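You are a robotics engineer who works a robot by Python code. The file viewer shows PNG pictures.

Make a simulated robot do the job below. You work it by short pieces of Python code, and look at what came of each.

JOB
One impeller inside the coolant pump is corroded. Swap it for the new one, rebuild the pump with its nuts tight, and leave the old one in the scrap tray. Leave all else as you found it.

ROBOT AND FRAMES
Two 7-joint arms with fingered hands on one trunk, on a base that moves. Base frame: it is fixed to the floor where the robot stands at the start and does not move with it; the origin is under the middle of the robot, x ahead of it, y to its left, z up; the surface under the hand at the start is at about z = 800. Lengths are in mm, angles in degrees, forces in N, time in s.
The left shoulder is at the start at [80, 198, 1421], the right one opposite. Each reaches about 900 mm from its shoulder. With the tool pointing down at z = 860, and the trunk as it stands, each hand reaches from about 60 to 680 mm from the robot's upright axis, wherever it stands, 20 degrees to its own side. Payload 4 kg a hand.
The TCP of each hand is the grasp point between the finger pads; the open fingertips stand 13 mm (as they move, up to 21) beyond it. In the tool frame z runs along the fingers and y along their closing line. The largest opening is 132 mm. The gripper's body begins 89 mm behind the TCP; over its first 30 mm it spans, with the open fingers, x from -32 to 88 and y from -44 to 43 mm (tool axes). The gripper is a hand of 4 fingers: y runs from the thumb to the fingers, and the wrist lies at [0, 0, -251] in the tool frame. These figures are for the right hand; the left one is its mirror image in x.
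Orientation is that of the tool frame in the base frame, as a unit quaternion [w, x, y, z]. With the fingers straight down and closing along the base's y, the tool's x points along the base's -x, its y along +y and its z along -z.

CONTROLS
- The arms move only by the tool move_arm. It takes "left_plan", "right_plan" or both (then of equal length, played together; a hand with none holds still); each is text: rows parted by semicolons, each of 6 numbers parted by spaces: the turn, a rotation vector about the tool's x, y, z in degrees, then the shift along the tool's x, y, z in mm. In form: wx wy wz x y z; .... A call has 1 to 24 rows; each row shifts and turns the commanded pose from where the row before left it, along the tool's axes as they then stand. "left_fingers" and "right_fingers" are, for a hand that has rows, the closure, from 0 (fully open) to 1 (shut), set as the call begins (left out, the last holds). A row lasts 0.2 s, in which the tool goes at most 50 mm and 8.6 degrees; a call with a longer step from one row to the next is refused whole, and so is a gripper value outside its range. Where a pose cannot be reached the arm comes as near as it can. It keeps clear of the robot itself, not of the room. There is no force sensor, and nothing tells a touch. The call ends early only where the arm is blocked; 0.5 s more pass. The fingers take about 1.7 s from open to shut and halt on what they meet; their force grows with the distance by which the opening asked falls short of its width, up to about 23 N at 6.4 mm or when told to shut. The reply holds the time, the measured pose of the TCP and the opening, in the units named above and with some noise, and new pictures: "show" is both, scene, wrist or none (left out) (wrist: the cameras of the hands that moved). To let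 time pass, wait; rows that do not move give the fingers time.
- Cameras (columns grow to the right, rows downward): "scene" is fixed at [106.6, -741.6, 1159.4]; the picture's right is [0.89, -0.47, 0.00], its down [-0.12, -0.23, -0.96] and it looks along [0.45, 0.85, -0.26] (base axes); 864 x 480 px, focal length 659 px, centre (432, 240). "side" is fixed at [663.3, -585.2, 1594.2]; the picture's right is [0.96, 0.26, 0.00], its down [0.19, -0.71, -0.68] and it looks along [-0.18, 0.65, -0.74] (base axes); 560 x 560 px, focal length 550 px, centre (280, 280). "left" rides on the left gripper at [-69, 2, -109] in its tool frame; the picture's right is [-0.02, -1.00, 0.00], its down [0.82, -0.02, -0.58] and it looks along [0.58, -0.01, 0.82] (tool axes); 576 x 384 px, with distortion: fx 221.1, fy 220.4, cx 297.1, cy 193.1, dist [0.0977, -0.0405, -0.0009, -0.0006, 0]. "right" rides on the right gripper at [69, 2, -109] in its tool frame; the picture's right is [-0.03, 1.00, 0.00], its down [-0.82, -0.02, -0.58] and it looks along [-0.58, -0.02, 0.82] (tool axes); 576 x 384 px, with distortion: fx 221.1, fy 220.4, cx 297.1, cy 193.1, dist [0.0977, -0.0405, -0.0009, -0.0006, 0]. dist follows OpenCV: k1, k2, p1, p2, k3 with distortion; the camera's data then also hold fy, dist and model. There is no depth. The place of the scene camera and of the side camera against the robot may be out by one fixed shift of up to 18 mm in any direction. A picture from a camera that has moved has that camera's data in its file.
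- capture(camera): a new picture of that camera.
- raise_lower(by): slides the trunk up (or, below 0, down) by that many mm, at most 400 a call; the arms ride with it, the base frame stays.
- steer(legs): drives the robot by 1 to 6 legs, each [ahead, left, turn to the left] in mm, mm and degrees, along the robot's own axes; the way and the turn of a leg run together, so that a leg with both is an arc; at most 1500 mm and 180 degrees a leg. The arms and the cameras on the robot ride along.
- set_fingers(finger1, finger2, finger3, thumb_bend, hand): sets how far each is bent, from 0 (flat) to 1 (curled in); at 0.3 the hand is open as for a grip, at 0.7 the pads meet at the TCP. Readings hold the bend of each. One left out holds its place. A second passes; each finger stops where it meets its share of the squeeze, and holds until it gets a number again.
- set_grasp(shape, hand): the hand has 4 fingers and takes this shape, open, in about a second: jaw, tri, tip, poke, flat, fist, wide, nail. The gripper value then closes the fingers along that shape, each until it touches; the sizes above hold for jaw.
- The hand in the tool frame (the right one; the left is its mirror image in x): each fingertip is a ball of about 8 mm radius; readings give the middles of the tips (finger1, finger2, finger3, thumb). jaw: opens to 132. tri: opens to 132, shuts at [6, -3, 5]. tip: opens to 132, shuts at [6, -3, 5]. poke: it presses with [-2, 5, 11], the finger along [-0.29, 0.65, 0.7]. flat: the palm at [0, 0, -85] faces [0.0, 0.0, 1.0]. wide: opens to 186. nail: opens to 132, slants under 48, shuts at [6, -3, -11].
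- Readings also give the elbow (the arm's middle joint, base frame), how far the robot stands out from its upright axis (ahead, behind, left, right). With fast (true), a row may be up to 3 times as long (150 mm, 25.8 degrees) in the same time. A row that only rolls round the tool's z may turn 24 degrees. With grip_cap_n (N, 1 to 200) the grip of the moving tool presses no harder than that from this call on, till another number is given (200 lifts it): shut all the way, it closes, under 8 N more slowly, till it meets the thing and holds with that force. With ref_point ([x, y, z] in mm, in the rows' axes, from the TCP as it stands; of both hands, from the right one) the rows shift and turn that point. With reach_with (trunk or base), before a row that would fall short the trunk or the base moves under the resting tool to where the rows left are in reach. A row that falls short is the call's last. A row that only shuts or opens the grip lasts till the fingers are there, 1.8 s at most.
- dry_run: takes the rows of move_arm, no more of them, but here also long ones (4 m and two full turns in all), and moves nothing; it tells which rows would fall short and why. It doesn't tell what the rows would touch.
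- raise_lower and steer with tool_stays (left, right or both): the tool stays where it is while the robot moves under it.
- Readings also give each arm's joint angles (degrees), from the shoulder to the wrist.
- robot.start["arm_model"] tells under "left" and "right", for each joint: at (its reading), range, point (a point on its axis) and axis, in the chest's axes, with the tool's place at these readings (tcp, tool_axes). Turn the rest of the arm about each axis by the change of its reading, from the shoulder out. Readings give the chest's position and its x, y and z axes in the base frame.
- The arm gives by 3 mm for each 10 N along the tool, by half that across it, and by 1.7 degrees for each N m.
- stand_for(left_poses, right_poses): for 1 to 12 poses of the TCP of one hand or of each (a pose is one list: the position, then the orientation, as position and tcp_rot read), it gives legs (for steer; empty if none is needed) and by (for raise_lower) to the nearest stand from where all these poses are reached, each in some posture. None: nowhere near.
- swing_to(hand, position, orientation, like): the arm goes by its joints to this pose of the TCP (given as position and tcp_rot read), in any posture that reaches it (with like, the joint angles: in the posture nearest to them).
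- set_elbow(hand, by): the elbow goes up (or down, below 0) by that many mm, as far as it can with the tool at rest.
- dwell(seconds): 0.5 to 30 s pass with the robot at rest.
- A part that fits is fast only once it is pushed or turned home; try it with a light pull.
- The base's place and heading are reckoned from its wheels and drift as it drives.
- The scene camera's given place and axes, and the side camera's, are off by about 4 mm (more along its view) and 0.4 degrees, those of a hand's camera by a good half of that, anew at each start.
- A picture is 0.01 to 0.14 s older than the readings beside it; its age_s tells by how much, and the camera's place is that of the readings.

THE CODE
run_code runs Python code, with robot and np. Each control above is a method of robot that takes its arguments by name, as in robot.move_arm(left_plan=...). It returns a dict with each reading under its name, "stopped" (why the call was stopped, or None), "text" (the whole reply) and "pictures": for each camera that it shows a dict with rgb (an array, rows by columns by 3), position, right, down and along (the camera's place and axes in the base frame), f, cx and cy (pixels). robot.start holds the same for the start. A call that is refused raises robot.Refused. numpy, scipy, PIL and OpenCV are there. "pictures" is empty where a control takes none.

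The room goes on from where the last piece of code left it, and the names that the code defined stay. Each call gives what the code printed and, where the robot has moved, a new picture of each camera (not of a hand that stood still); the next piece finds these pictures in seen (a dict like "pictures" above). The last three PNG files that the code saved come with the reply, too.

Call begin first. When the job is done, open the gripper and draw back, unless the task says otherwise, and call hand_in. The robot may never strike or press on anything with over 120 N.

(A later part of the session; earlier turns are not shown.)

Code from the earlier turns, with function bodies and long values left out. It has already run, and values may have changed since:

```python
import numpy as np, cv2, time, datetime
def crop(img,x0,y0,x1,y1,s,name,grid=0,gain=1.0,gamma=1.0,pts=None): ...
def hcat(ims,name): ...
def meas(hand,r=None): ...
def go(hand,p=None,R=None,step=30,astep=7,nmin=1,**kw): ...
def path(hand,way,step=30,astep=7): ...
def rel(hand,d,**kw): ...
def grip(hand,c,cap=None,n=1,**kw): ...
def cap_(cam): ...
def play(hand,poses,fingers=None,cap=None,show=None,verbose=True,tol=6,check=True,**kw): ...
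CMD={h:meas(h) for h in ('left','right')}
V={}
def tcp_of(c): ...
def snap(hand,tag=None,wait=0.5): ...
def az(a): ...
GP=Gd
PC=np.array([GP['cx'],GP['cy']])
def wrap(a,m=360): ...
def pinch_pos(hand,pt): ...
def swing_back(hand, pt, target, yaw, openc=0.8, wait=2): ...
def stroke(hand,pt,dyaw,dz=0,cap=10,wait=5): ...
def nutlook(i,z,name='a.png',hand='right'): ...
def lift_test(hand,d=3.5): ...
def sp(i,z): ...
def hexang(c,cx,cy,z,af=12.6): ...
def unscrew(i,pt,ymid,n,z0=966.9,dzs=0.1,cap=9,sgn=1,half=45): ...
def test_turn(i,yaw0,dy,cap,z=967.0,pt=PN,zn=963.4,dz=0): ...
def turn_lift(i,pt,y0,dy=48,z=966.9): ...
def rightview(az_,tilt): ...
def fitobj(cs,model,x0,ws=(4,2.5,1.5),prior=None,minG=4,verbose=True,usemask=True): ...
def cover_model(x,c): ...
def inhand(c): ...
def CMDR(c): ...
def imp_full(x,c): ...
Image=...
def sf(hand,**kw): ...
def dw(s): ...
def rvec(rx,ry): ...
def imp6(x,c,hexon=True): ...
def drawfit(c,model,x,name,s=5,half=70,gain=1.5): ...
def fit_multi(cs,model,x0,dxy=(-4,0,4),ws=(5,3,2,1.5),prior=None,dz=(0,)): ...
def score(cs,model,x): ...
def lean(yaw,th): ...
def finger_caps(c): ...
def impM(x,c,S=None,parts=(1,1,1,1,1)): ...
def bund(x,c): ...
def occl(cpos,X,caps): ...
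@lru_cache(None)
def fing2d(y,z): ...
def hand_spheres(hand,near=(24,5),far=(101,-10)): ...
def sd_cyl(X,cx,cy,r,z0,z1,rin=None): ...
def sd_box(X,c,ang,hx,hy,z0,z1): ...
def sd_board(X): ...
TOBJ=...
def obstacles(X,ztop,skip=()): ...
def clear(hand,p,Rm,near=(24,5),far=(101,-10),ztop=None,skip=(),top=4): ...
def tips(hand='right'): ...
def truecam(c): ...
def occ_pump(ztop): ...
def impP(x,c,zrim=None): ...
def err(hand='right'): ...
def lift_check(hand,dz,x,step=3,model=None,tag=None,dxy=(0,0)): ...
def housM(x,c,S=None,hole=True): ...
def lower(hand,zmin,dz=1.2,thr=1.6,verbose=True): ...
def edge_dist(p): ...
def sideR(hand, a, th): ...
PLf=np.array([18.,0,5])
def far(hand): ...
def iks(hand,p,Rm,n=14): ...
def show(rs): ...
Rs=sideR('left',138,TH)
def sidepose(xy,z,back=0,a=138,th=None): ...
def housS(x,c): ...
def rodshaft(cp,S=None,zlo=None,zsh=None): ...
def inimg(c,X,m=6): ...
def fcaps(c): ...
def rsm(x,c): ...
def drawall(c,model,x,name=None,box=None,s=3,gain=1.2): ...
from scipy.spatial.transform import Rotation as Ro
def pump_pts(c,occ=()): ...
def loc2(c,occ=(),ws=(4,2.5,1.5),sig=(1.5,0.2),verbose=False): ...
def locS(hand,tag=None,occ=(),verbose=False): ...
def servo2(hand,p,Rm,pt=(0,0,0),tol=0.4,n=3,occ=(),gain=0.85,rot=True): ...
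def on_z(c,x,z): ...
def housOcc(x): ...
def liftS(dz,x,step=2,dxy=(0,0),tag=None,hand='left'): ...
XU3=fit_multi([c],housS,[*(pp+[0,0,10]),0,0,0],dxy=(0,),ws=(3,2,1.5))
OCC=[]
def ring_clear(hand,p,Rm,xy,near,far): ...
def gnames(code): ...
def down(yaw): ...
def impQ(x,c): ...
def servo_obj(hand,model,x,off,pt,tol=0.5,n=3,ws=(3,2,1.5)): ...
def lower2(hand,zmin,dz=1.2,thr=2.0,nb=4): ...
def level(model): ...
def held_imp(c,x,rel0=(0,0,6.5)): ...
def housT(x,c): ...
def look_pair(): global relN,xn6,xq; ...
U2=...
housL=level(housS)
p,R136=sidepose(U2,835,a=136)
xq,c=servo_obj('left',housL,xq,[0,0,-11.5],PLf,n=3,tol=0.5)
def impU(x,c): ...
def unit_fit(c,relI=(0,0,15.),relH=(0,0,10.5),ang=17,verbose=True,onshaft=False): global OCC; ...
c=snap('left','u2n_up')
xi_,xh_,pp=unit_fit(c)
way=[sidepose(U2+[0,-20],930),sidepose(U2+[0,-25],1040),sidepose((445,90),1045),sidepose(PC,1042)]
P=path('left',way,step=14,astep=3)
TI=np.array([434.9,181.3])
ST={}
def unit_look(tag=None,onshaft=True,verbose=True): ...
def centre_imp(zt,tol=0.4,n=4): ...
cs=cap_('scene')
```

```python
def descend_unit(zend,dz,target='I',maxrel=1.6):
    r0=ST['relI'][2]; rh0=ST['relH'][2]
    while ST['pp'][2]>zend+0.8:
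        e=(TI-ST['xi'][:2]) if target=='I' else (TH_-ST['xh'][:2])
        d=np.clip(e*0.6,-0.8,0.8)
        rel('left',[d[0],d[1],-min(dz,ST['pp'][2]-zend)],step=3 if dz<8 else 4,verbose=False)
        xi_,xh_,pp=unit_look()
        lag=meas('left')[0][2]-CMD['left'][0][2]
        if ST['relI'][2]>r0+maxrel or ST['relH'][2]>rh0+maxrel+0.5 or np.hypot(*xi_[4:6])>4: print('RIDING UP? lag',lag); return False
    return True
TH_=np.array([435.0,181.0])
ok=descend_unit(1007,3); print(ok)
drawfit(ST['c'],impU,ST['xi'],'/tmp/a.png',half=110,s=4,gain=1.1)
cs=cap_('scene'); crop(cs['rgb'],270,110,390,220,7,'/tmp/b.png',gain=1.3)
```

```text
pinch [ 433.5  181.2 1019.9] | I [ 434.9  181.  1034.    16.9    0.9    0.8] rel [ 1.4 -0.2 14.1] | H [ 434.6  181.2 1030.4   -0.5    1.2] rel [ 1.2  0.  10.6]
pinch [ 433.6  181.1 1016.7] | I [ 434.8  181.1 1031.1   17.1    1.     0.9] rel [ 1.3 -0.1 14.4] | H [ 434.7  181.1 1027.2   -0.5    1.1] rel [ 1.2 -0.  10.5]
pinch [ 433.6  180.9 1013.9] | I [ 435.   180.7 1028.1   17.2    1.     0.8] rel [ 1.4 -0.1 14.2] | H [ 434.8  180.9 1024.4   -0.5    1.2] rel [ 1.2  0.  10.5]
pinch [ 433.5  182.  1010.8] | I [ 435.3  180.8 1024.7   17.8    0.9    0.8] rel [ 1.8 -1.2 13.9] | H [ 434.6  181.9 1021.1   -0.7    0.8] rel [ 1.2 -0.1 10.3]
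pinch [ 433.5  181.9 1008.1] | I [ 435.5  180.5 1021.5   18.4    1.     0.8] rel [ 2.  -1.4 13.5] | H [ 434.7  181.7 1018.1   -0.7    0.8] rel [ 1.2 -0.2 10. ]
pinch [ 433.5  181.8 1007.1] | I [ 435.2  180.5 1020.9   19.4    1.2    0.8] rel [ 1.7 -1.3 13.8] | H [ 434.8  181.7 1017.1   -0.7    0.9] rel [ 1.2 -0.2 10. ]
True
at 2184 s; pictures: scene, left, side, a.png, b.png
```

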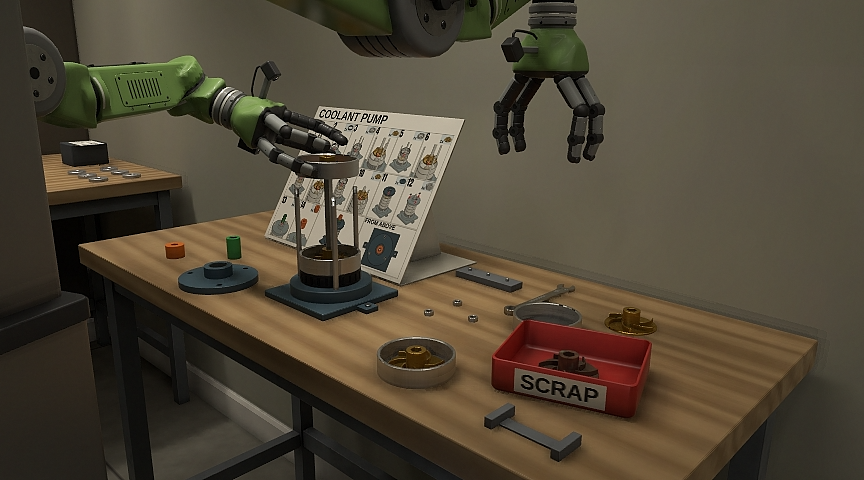

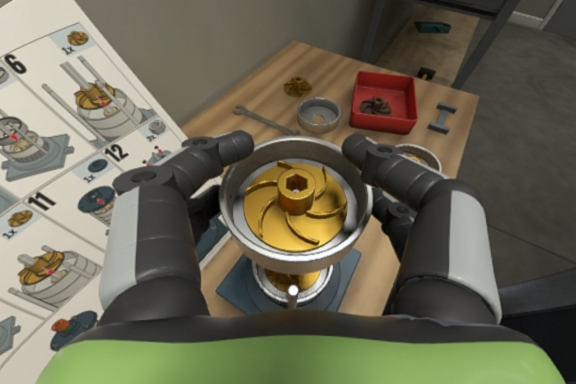

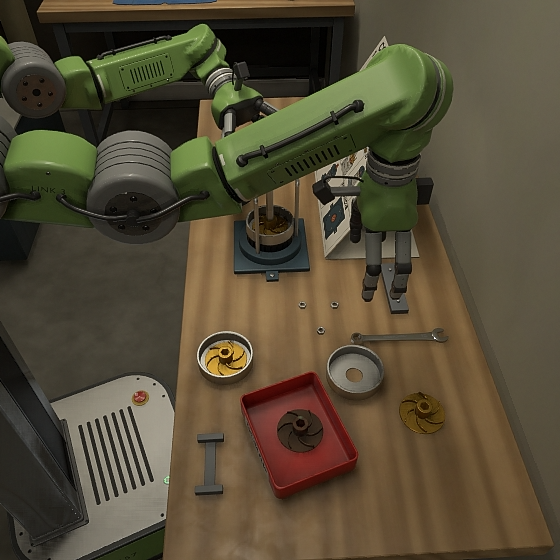

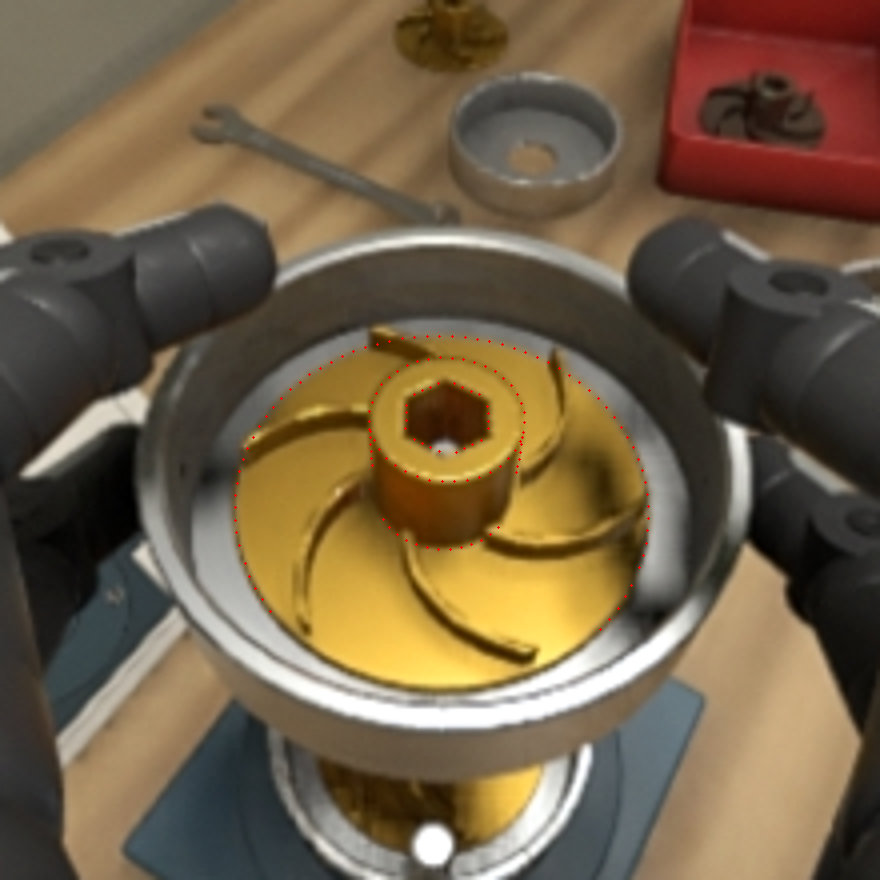

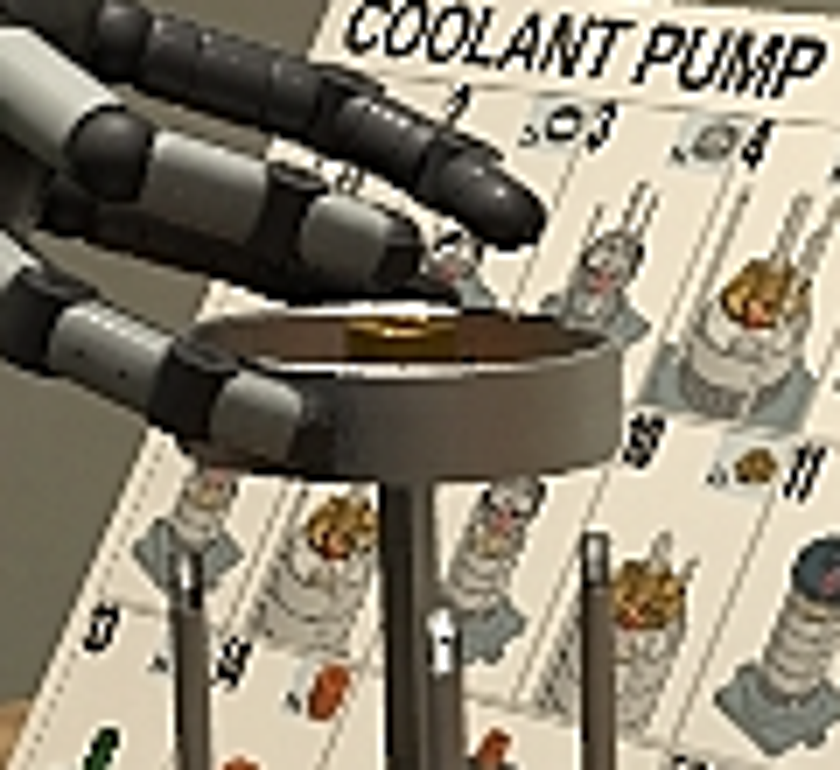

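```python
TH_=np.array([435.2,181.0])
ok=descend_unit(988,7,target='H') and descend_unit(974,3,target='H'); print(ok)
drawfit(ST['c'],housS,ST['xh'],'/tmp/a.png',half=110,s=4,gain=1.1)
cs=cap_('scene'); crop(cs['rgb'],270,130,390,240,7,'/tmp/b.png',gain=1.3)
```

```text
pinch [433.3 182.  999.7] | I [ 435.6  180.4 1013.8   18.     1.4    1. ] rel [ 2.3 -1.6 14.1] | H [ 434.5  181.7 1009.6   -0.6    0.9] rel [ 1.2 -0.2  9.9]
pinch [434.2 181.6 993.4] | I [ 435.8  180.4 1007.2   17.     1.2    0.7] rel [ 1.6 -1.3 13.8] | H [ 435.3  181.5 1003.4   -0.8    0.9] rel [ 1.2 -0.1 10. ]
pinch [434.1 181.7 988.4] | I [ 435.7  180.7 1002.5   17.     1.3    1.1] rel [ 1.5 -1.  14.1] | H [435.4 181.5 998.4  -0.6   1. ] rel [ 1.2 -0.2 10. ]
pinch [434.1 181.6 985.2] | I [435.6 180.9 999.8  17.    1.4   1.3] rel [ 1.5 -0.7 14.6] | H [435.4 181.5 995.4  -0.5   1.2] rel [ 1.2 -0.1 10.2]
pinch [433.5 181.  982.2] | I [435.2 180.8 996.8  17.    1.3   1.2] rel [ 1.7 -0.2 14.6] | H [434.7 181.  992.7  -0.4   1.5] rel [ 1.2  0.  10.5]
pinch [434.7 181.3 978.1] | I [435.6 181.2 992.8  17.    1.3   0.9] rel [ 0.9 -0.1 14.7] | H [435.8 181.4 988.9  -0.2   1.6] rel [ 1.1  0.1 10.8]
pinch [434.3 180.6 975.5] | I [435.5 180.7 989.7  17.    0.8   1.1] rel [ 1.2  0.1 14.2] | H [435.4 180.7 986.4  -0.1   1.8] rel [ 1.1  0.1 10.9]
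pinch [434.2 180.5 974.4] | I [435.4 180.6 988.7  17.    1.    1.2] rel [ 1.2  0.1 14.3] | H [435.3 180.6 985.3  -0.1   2. ] rel [ 1.1  0.1 10.9]
True
at 2215 s; pictures: scene, left, side, a.png, b.png
```

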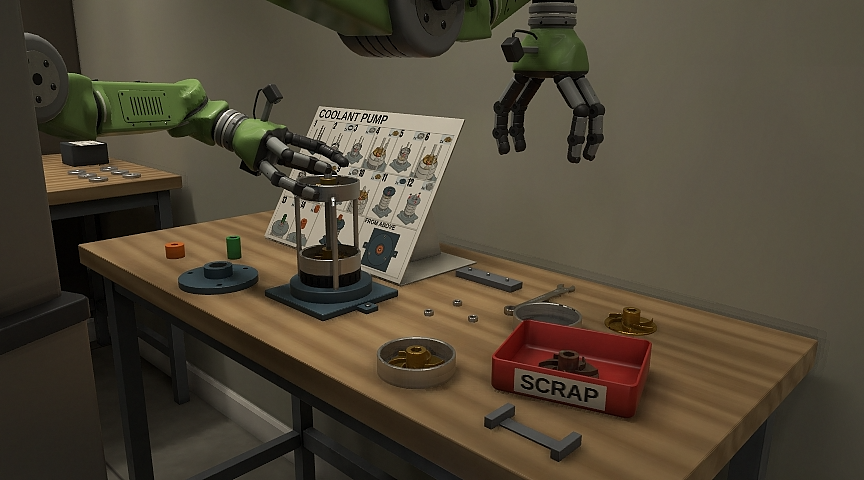

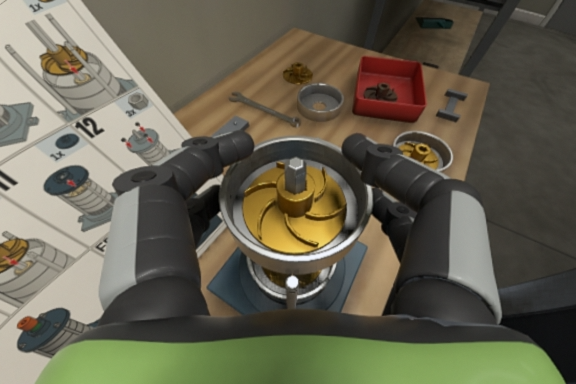

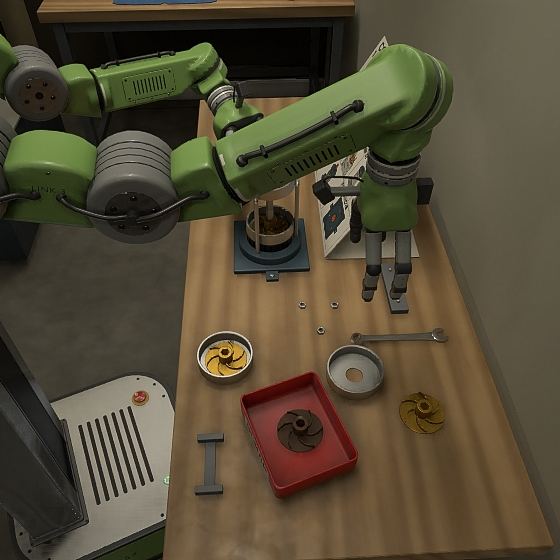

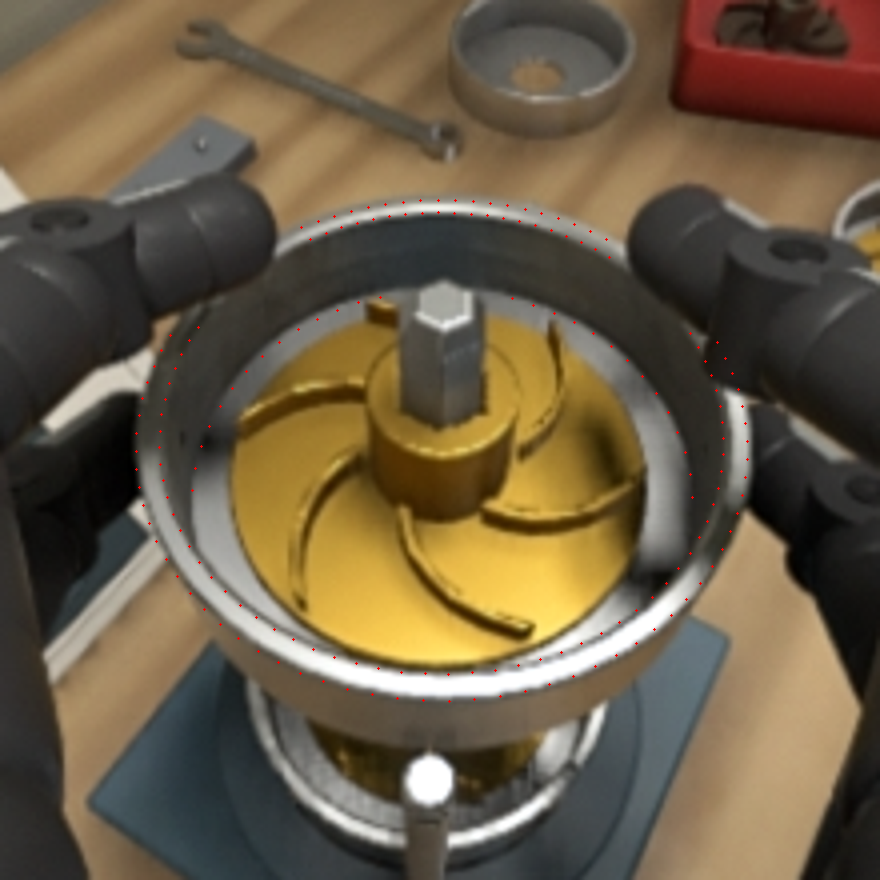

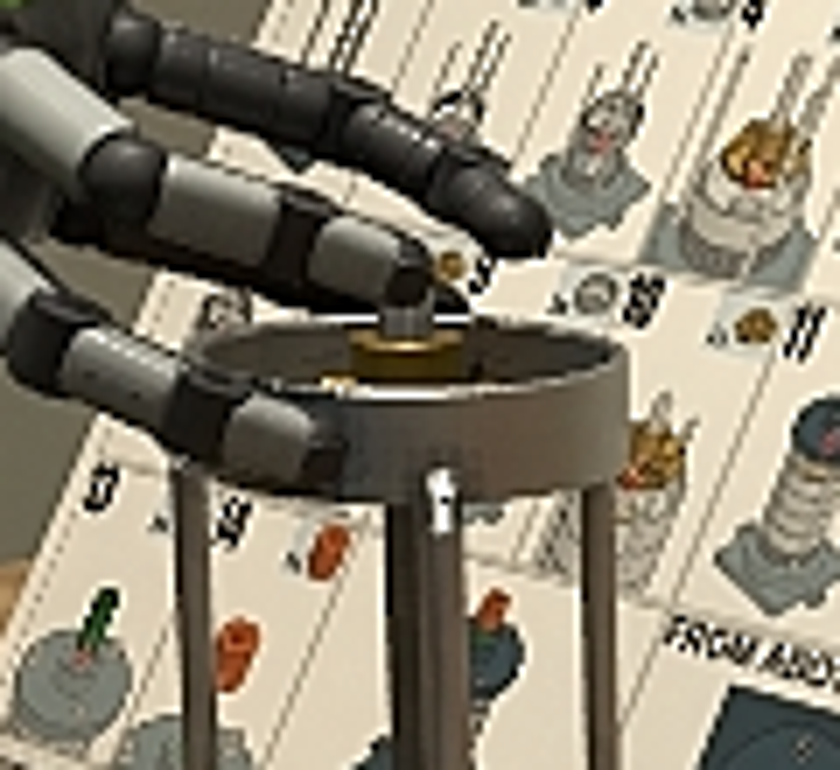

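```python
ok=descend_unit(896,13,target='H',maxrel=2.2); print(ok)
if ok:
    for k in range(7):
        d=np.clip((TH_-ST['xh'][:2])*0.6,-0.6,0.6)
        rel('left',[d[0],d[1],-2.0],verbose=False); unit_look(); err('left')
        if ST['pp'][2]<886.3: break
drawfit(ST['c'],housS,ST['xh'],'/tmp/a.png',half=110,s=4,gain=1.1)
cs=cap_('scene'); crop(cs['rgb'],260,180,390,300,7,'/tmp/b.png',gain=1.3)
```

```text
pinch [433.4 180.8 961.1] | I [435.2 181.3 976.   34.6   1.3   1.6] rel [ 1.8  0.4 15. ] | H [434.6 180.9 971.8  -0.    2. ] rel [ 1.1  0.  10.8]
pinch [433.8 180.3 947.7] | I [435.3 181.3 962.6  18.9   0.9   1.6] rel [ 1.5  1.  14.9] | H [435.  180.3 958.7  -0.1   1.3] rel [ 1.2  0.  11. ]
pinch [434.5 180.4 935. ] | I [435.1 181.2 950.   18.    1.2   1.5] rel [ 0.6  0.8 15. ] | H [435.7 180.3 945.9  -0.2   1.2] rel [ 1.1 -0.  10.9]
pinch [434.3 181.3 921.5] | I [435.4 181.1 936.3  17.2   1.3   1.4] rel [ 1.  -0.2 14.8] | H [435.5 181.3 932.1  -0.2   1.8] rel [ 1.1 -0.  10.6]
pinch [433.  181.  908.2] | I [435.  181.  923.1  12.4   1.2   1.5] rel [ 2.  -0.  14.8] | H [434.1 180.9 918.7  -0.3   0.9] rel [ 1.2 -0.1 10.5]
pinch [434.1 180.5 896.3] | I [435.1 181.1 911.5  17.2   1.3   1.3] rel [ 1.   0.6 15.2] | H [435.2 180.5 907.2  -0.3   1.1] rel [ 1.1  0.  10.9]
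True
pinch [434.3 181.3 896.6] | I [435.1 181.8 911.7  10.8   0.8   1.2] rel [ 0.8  0.5 15.1] | H [435.5 181.3 907.1  -0.7   0.9] rel [ 1.2 -0.  10.5]
   err tool [-0.2 -1.7  3. ] world [ 0.9 -3.2 -0.9]
pinch [434.2 181.2 895.1] | I [435.  181.5 910.2  11.5   1.1   1.4] rel [ 0.9  0.4 15.1] | H [435.3 181.1 905.8  -0.4   1. ] rel [ 1.2 -0.  10.7]
   err tool [-0.5 -2.4  2.4] world [ 0.2 -3.4 -0.5]
pinch [434.  181.1 893.2] | I [434.9 181.5 908.4  10.3   1.3   1.5] rel [ 0.9  0.4 15.1] | H [435.1 181.  903.8  -0.3   1.1] rel [ 1.1 -0.1 10.6]
   err tool [-1.1 -1.3  1.8] world [ 0.7 -2.3  0.3]
pinch [433.8 181.  891.2] | I [434.8 181.2 906.4  23.    1.4   1.6] rel [ 0.9  0.3 15.2] | H [435.  180.9 901.9  -0.3   1.1] rel [ 1.1 -0.1 10.6]
   err tool [-0.6 -1.5  1.4] world [ 0.1 -2.1  0. ]
pinch [434.1 181.9 886.8] | I [434.6 181.8 903.5  20.6   0.9   0.6] rel [ 0.5 -0.1 16.7] | H [435.2 181.2 895.8  -0.9  -0.7] rel [ 1.1 -0.7  9. ]
   err tool [ 1.1 -1.3  1.4] world [-0.2 -1.6 -1.6]
pinch [434.1 181.8 885.8] | I [434.8 181.6 903.2  22.3   0.8   0.5] rel [ 0.7 -0.2 17.4] | H [435.  181.  894.9  -1.5  -1.5] rel [ 0.9 -0.8  9.1]
   err tool [-0.  -0.6  1.6] world [ 0.7 -1.5 -0.6]
at 2262 s; pictures: scene, left, side, a.png, b.png
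```

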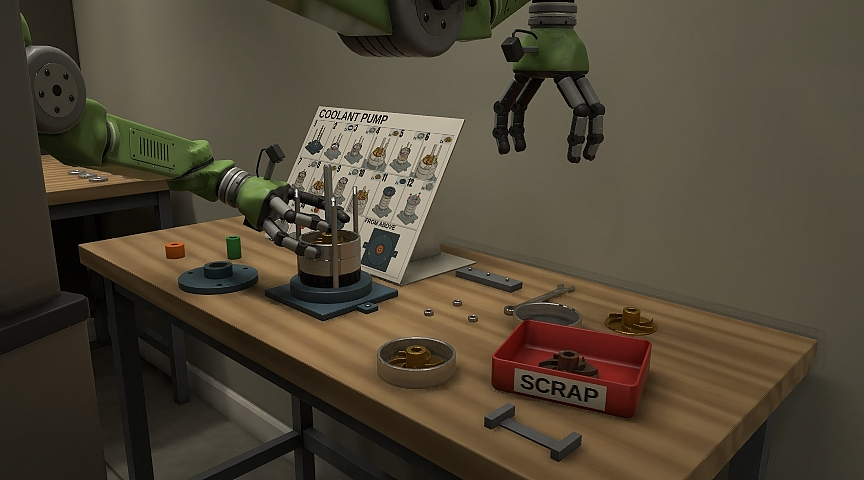

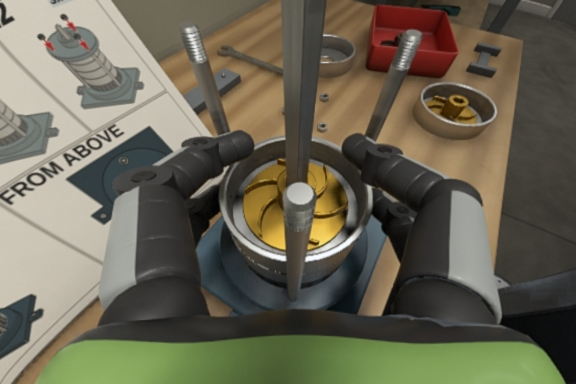

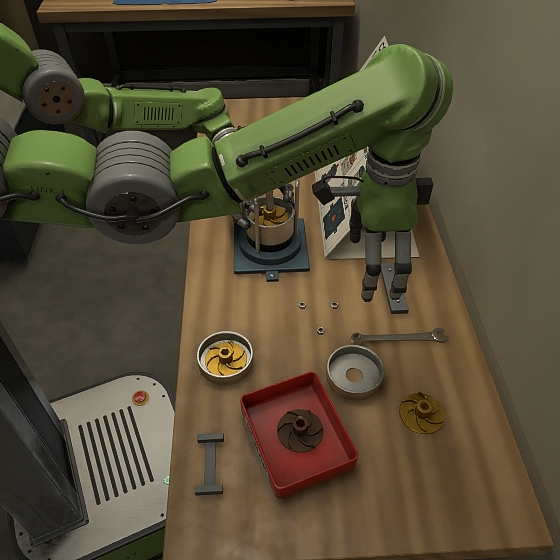

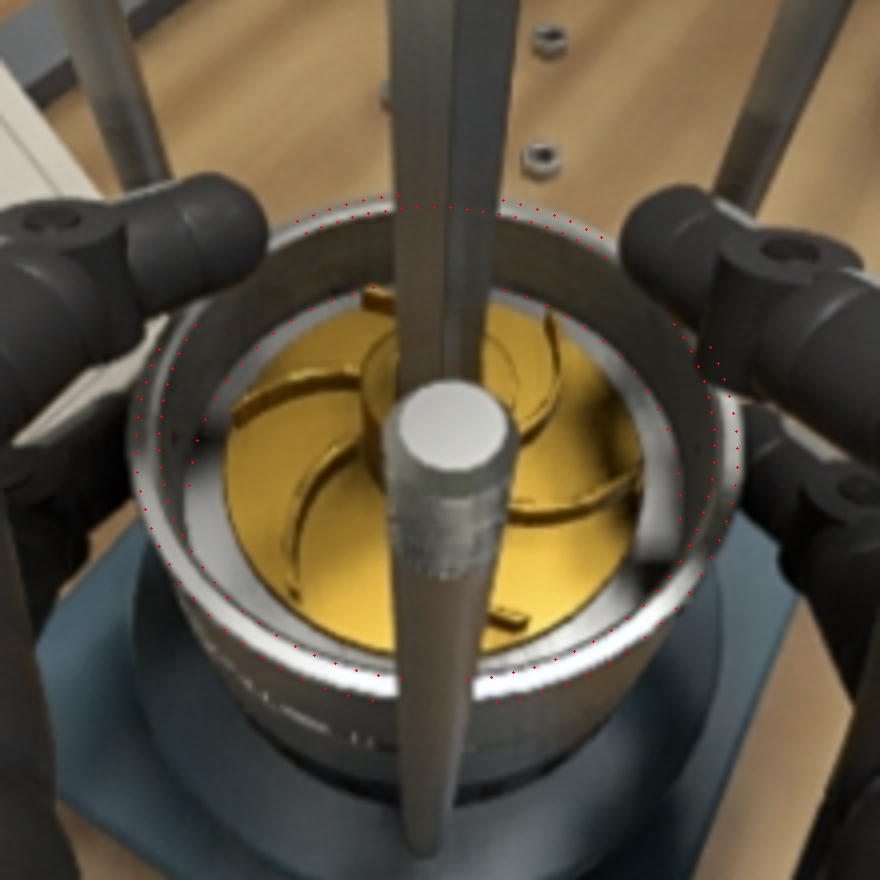

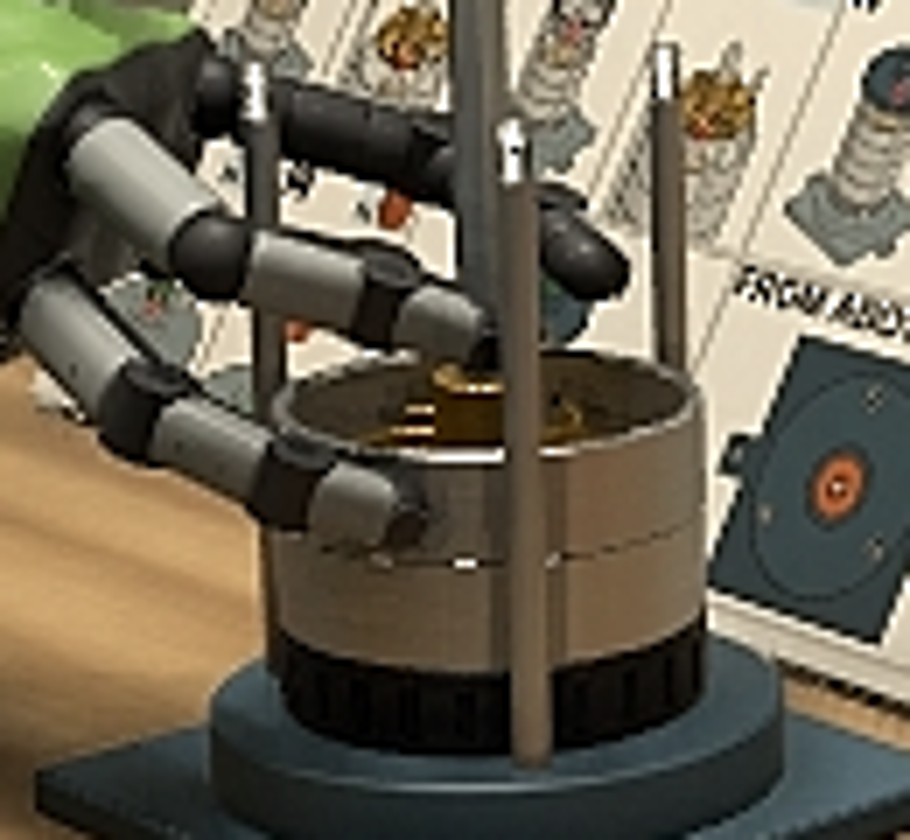

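```python
grip('left',0.14,n=8); tips('left')
GP['ztop']=897.3
rel('left',np.r_[15*az(138)[:2],3],step=5)
def seat_check(c,zt):
    global OCC
    OCC=occ_pump(zt-24)
    xh_=fitobj([c],housS,[*PC,zt,0,0,0],ws=(3,2,1.5),verbose=False)
    OCC=occ_pump(zt)
    xi_=fitobj([c],level(lambda x,c:impU(x,c)),[*PC,zt+5,18],ws=(3,2,1.5),verbose=False)
    print('H',np.round(xh_[[0,1,2,4,5]],2),'I',np.round(xi_,2)); return xh_,xi_
c=locS('left','u2_seated'); seat_check(c,897.3); seat_check(V['u2a'],897.3); seat_check(loc2(V['u3b']),921.3)
hcat([crop(c['rgb'],200,100,400,300,3,'/tmp/t1.png',gain=1.2) or Image.open('/tmp/t1.png'),crop(V['u2a']['rgb'],200,100,400,300,3,'/tmp/t2.png',gain=1.2) or Image.open('/tmp/t2.png')],'/tmp/a.png')
U3=XU3[:2].copy()
way=[sidepose(PC,890,70),sidepose(PC,1040,75),sidepose(PC,1050),sidepose((438,90),1050),sidepose((440,-5),1040),sidepose((438,-50),930),sidepose(U3,860)]
P=path('left',way,step=25,astep=4)
print(min([clear('left',p,R_,near=(65,5),far=(65,5),skip=('u3',),top=1)[0] for p,R_ in P]))
play('left',P,tol=10); OCC=[]
U2=U3.copy()
c=snap('left','u3_b'); xq=fit_multi([c],housL,[*U3,824.3,0],dxy=(-1.5,1.5),ws=(3,2,1.5))
xn=fit_multi([c],level(impQ),[*U3,828,18],dxy=(-1.5,1.5),ws=(3,2,1.5))
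```

```text
left t=2268.4 p [436.1 180.8 903.7] yaw -41.6 z-ax [0.693, -0.62, -0.369] err [ 1.11 -1.49 -1.67] [-0.33 -0.14  0.25] open 112.7 q [5, -6, 34, 45, 99, -97, 14] 
[[-18.4, 63.4, 4.9], [18.1, 65.3, 5.0], [18.4, -65.7, 4.9], [-17.1, -65.4, 5.0]] [0.36, 0.36, 0.36, 0.36]
left t=2269.6 p [423.  190.8 906.5] yaw -41.6 z-ax [0.693, -0.62, -0.369] err [-0.85 -1.53 -1.87] [-0.33 -0.14  0.25] open 112.7 q [8, -7, 35, 45, 100, -100, 15] 
H [436.   180.24 896.86   0.27   0.73] I [434.01 182.41 903.39  34.38]
H [434.5  182.25 896.93   0.38   0.66] I [434.73 182.43 902.81  15.76]
H [434.56 182.08 920.98   0.24   0.65] I [434.65 181.59 927.67  16.78]
(19.0, 'stack', 'far2')
left t=2277.3 p [ 435.6 -111.3  877.9] yaw -41.8 z-ax [0.693, -0.62, -0.368] err [-0.63 -0.93 -0.66] [-0.3  -0.25  0.18] open 113.0 q [-46, -24, 32, 63, 90, -39, 7] 
best 4224.5 [ 435.02 -108.98  824.55    0.  ]
best 3232.3 [ 434.74 -107.63  829.15   17.33]
at 2278 s; pictures: scene, left, side, t1.png, t2.png, a.png
```

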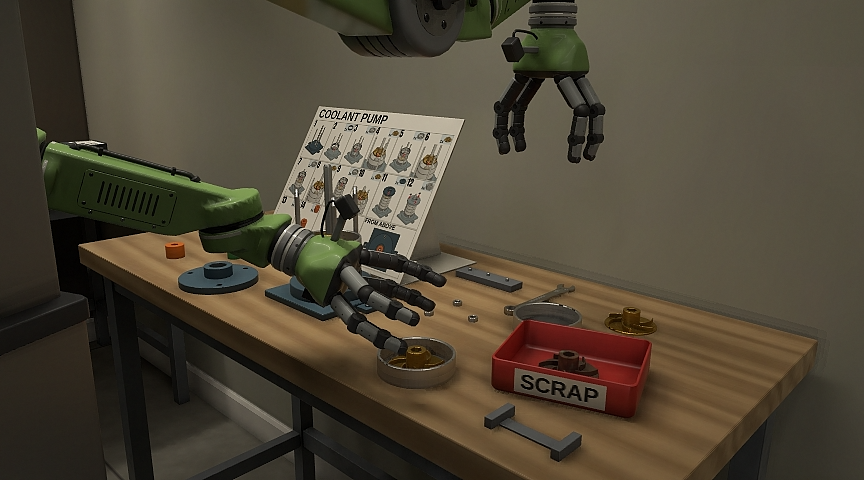

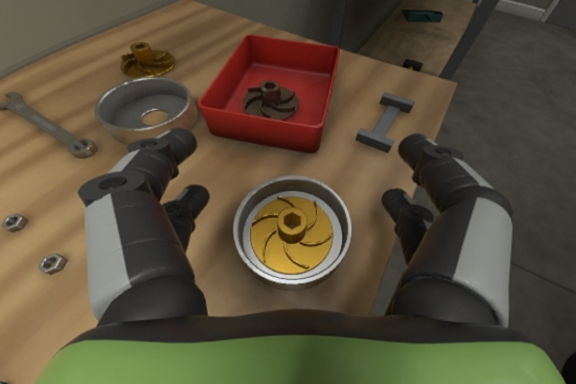

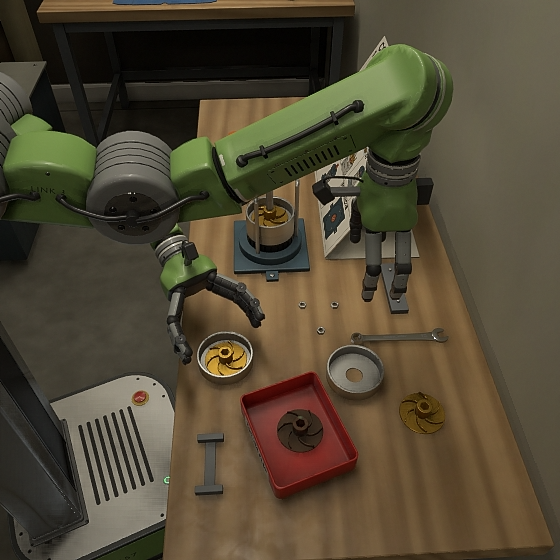

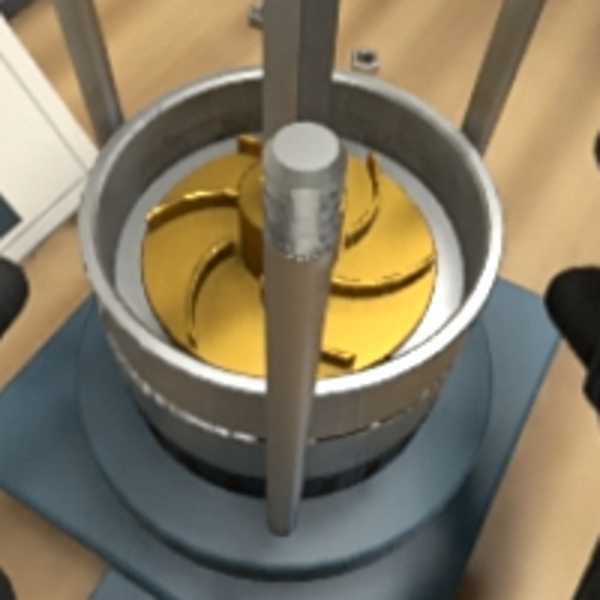

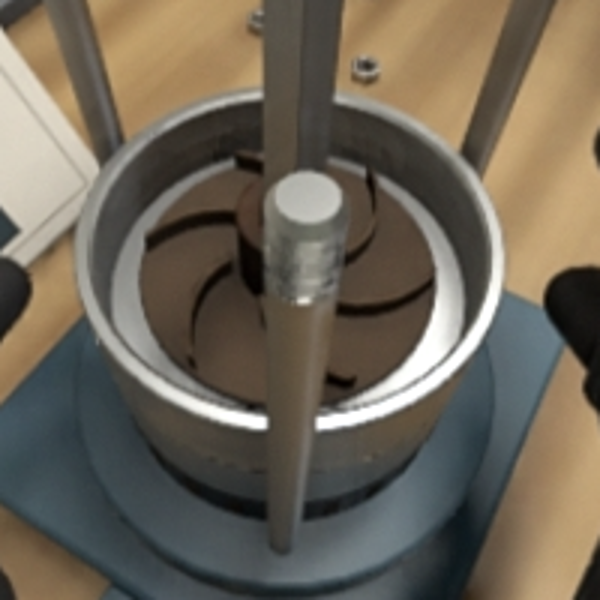

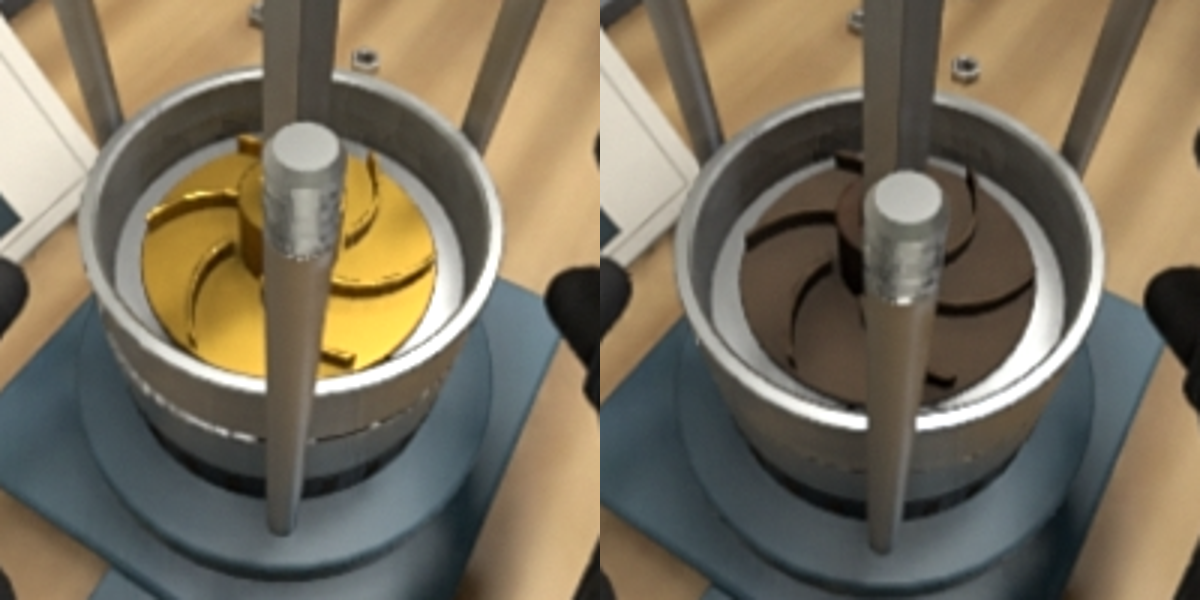

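```python
import inspect
OCC=[]
xy=xq[:2].copy()
go('left',*sidepose(xy,835),step=8)
dw(0.5)
xq,c=servo_obj('left',housL,xq,[0,0,2],PLf,n=1)
print(tips('left'))
from PIL import Image
Image.fromarray(c['rgb']).resize((1152,768)).save('a.png')
```

```text
left t=2278.8 p [ 435.5 -111.2  853.4] yaw -41.8 z-ax [0.691, -0.621, -0.369] err [-1.08 -0.81 -0.16] [-0.36 -0.13  0.1 ] open 113.0 q [-46, -19, 26, 60, 96, -38, 0] 
  obj [ 433.5 -109.1  823.9    0. ] e [ 0.67  1.47 -8.17]
  obj [ 435.1 -108.8  825.1    0. ] e [-0.4   0.18 -0.82]
[[-18.4, 63.4, 4.9], [18.1, 65.3, 5.0], [18.4, -65.7, 4.9], [-17.1, -65.4, 5.0]] [0.36, 0.36, 0.36, 0.36]
None
at 2281 s; pictures: scene, left, side, a.png
```

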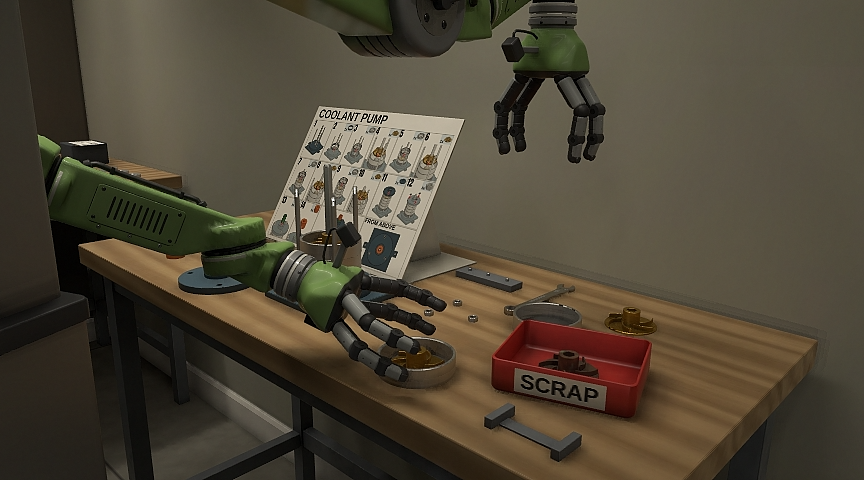

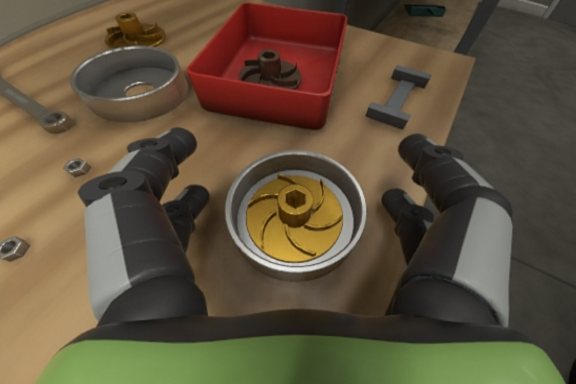

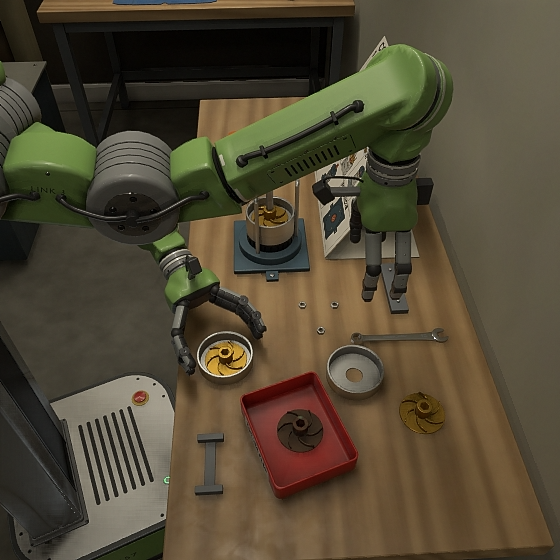

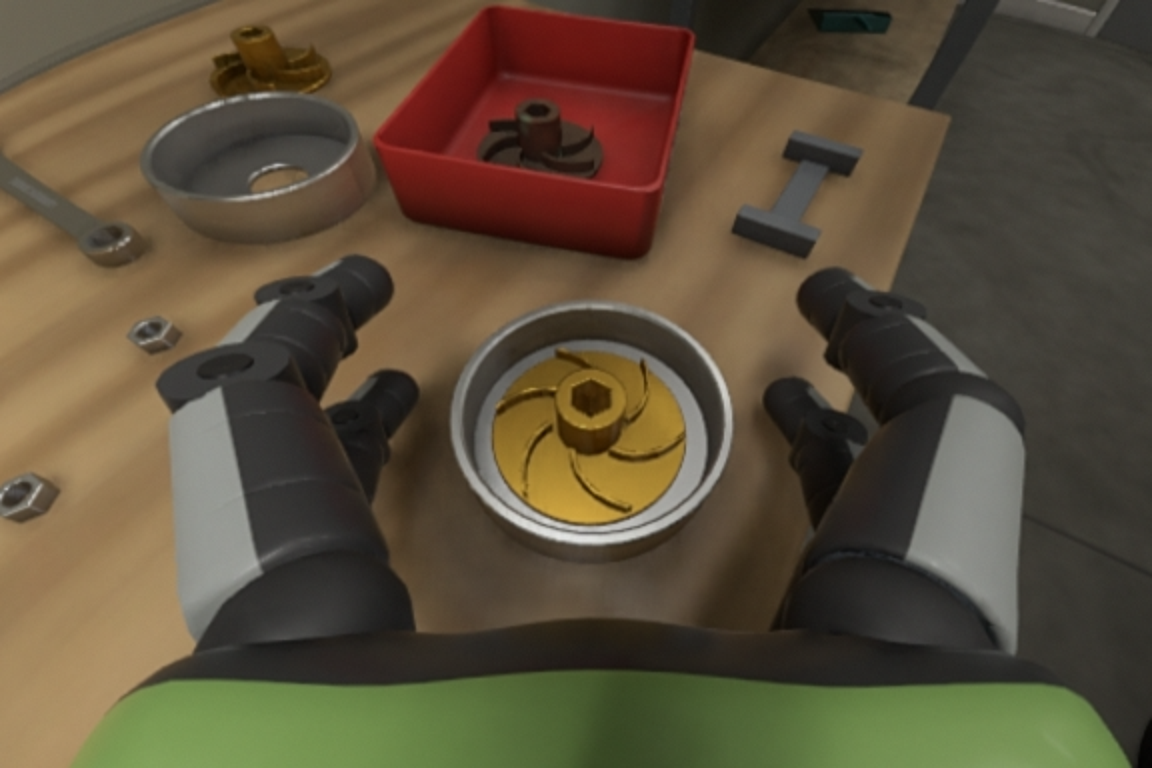

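```python
rel('left',[0,0,-11],step=4,verbose=False)
xq,c=servo_obj('left',housL,xq,[0,0,-11.5],PLf,n=3,tol=0.5)
grip('left',0.62,cap=20,n=10)
tips('left')
dw(0.5)
tips('left')
rel('left',[0,0,30],step=5,verbose=False)
dw(0.5)
c=snap('left')
xi_,xh_,pp=unit_fit(c)
tips('left')
```

```text
obj [ 435.3 -108.4  824.6    0. ] e [-1.27  0.7  -3.29]
  obj [ 434.3 -109.4  825.1    0. ] e [ 1.21 -0.69 -1.06]
  obj [ 434.4 -108.6  824.5    0. ] e [0.69 0.25 1.24]
  obj [ 434.5 -109.4  824.7    0. ] e [-1.17  0.56 -0.15]
left t=2289.6 p [ 437.3 -111.3  831.9] yaw -41.6 z-ax [0.693, -0.619, -0.37] err [-0.29 -2.7   0.64] [-0.3  -0.08  0.28] open 63.3 q [-46, -14, 20, 56, 102, -38, -8] 
[[-17.5, 33.2, 6.4], [18.3, 50.1, 5.1], [18.3, -49.7, 5.5], [-17.8, -33.7, 4.7]] [0.55, 0.44, 0.44, 0.54]
[[-17.5, 33.2, 6.4], [18.3, 50.1, 5.1], [18.3, -49.7, 5.5], [-17.8, -33.7, 4.7]] [0.55, 0.44, 0.44, 0.54]
pinch [ 435.6 -109.1  842.9] | I [ 436.2 -108.6  855.9   16.1   -0.2   -0. ] rel [ 0.5  0.5 13. ] | H [ 435.4 -108.9  853.5    0.1    0.5] rel [-0.2  0.1 10.5]
[[-17.5, 33.2, 6.4], [17.8, 51.4, 5.1], [18.3, -49.7, 5.5], [-17.8, -33.7, 4.7]] [0.55, 0.44, 0.44, 0.54]
at 2294 s; pictures: scene, left, side
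```

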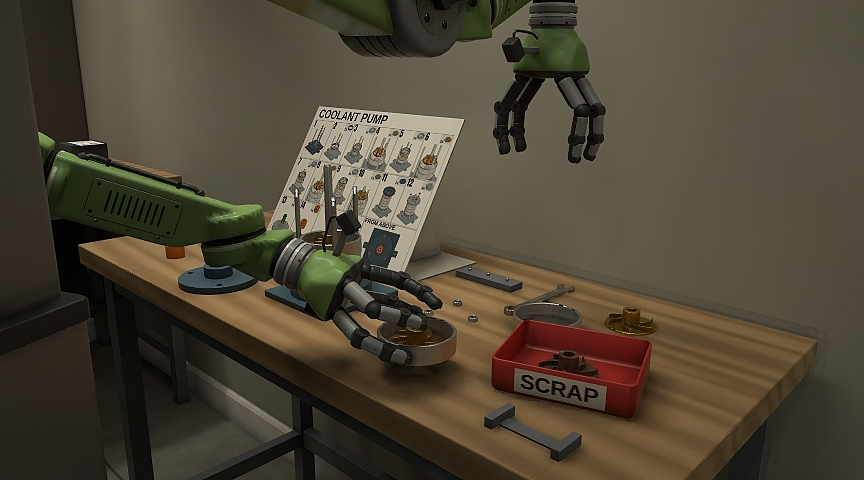

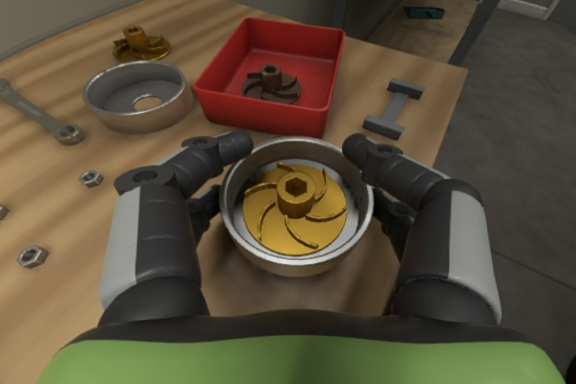

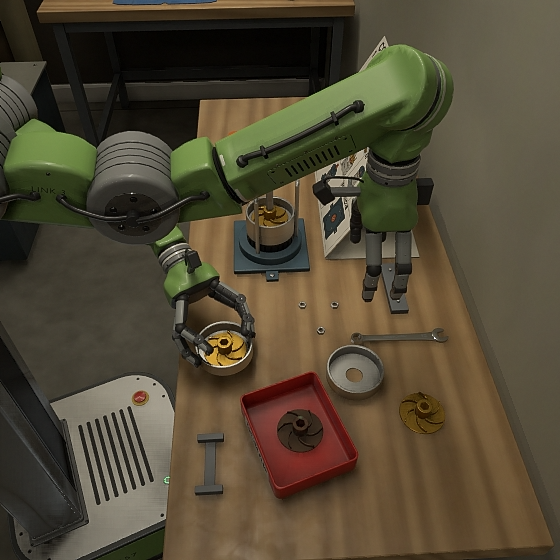

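```python
ST.update(relI=xi_[:3]-pp,relH=xh_[:3]-pp)
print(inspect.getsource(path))
path('left',[sidepose((438,-50),930),sidepose((440,-5),1040),sidepose((438,90),1045),sidepose(PC,1042)],step=14)
dw(0.6)
centre_imp(1048,n=1)
centre_imp(1037.5)
Image.fromarray(ST['c']['rgb']).resize((1152,768)).save('a.png')
```

```text
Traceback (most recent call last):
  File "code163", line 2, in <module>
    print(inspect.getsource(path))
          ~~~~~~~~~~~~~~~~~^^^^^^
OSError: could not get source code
at 2294 s; pictures: none, as the robot has not moved
```

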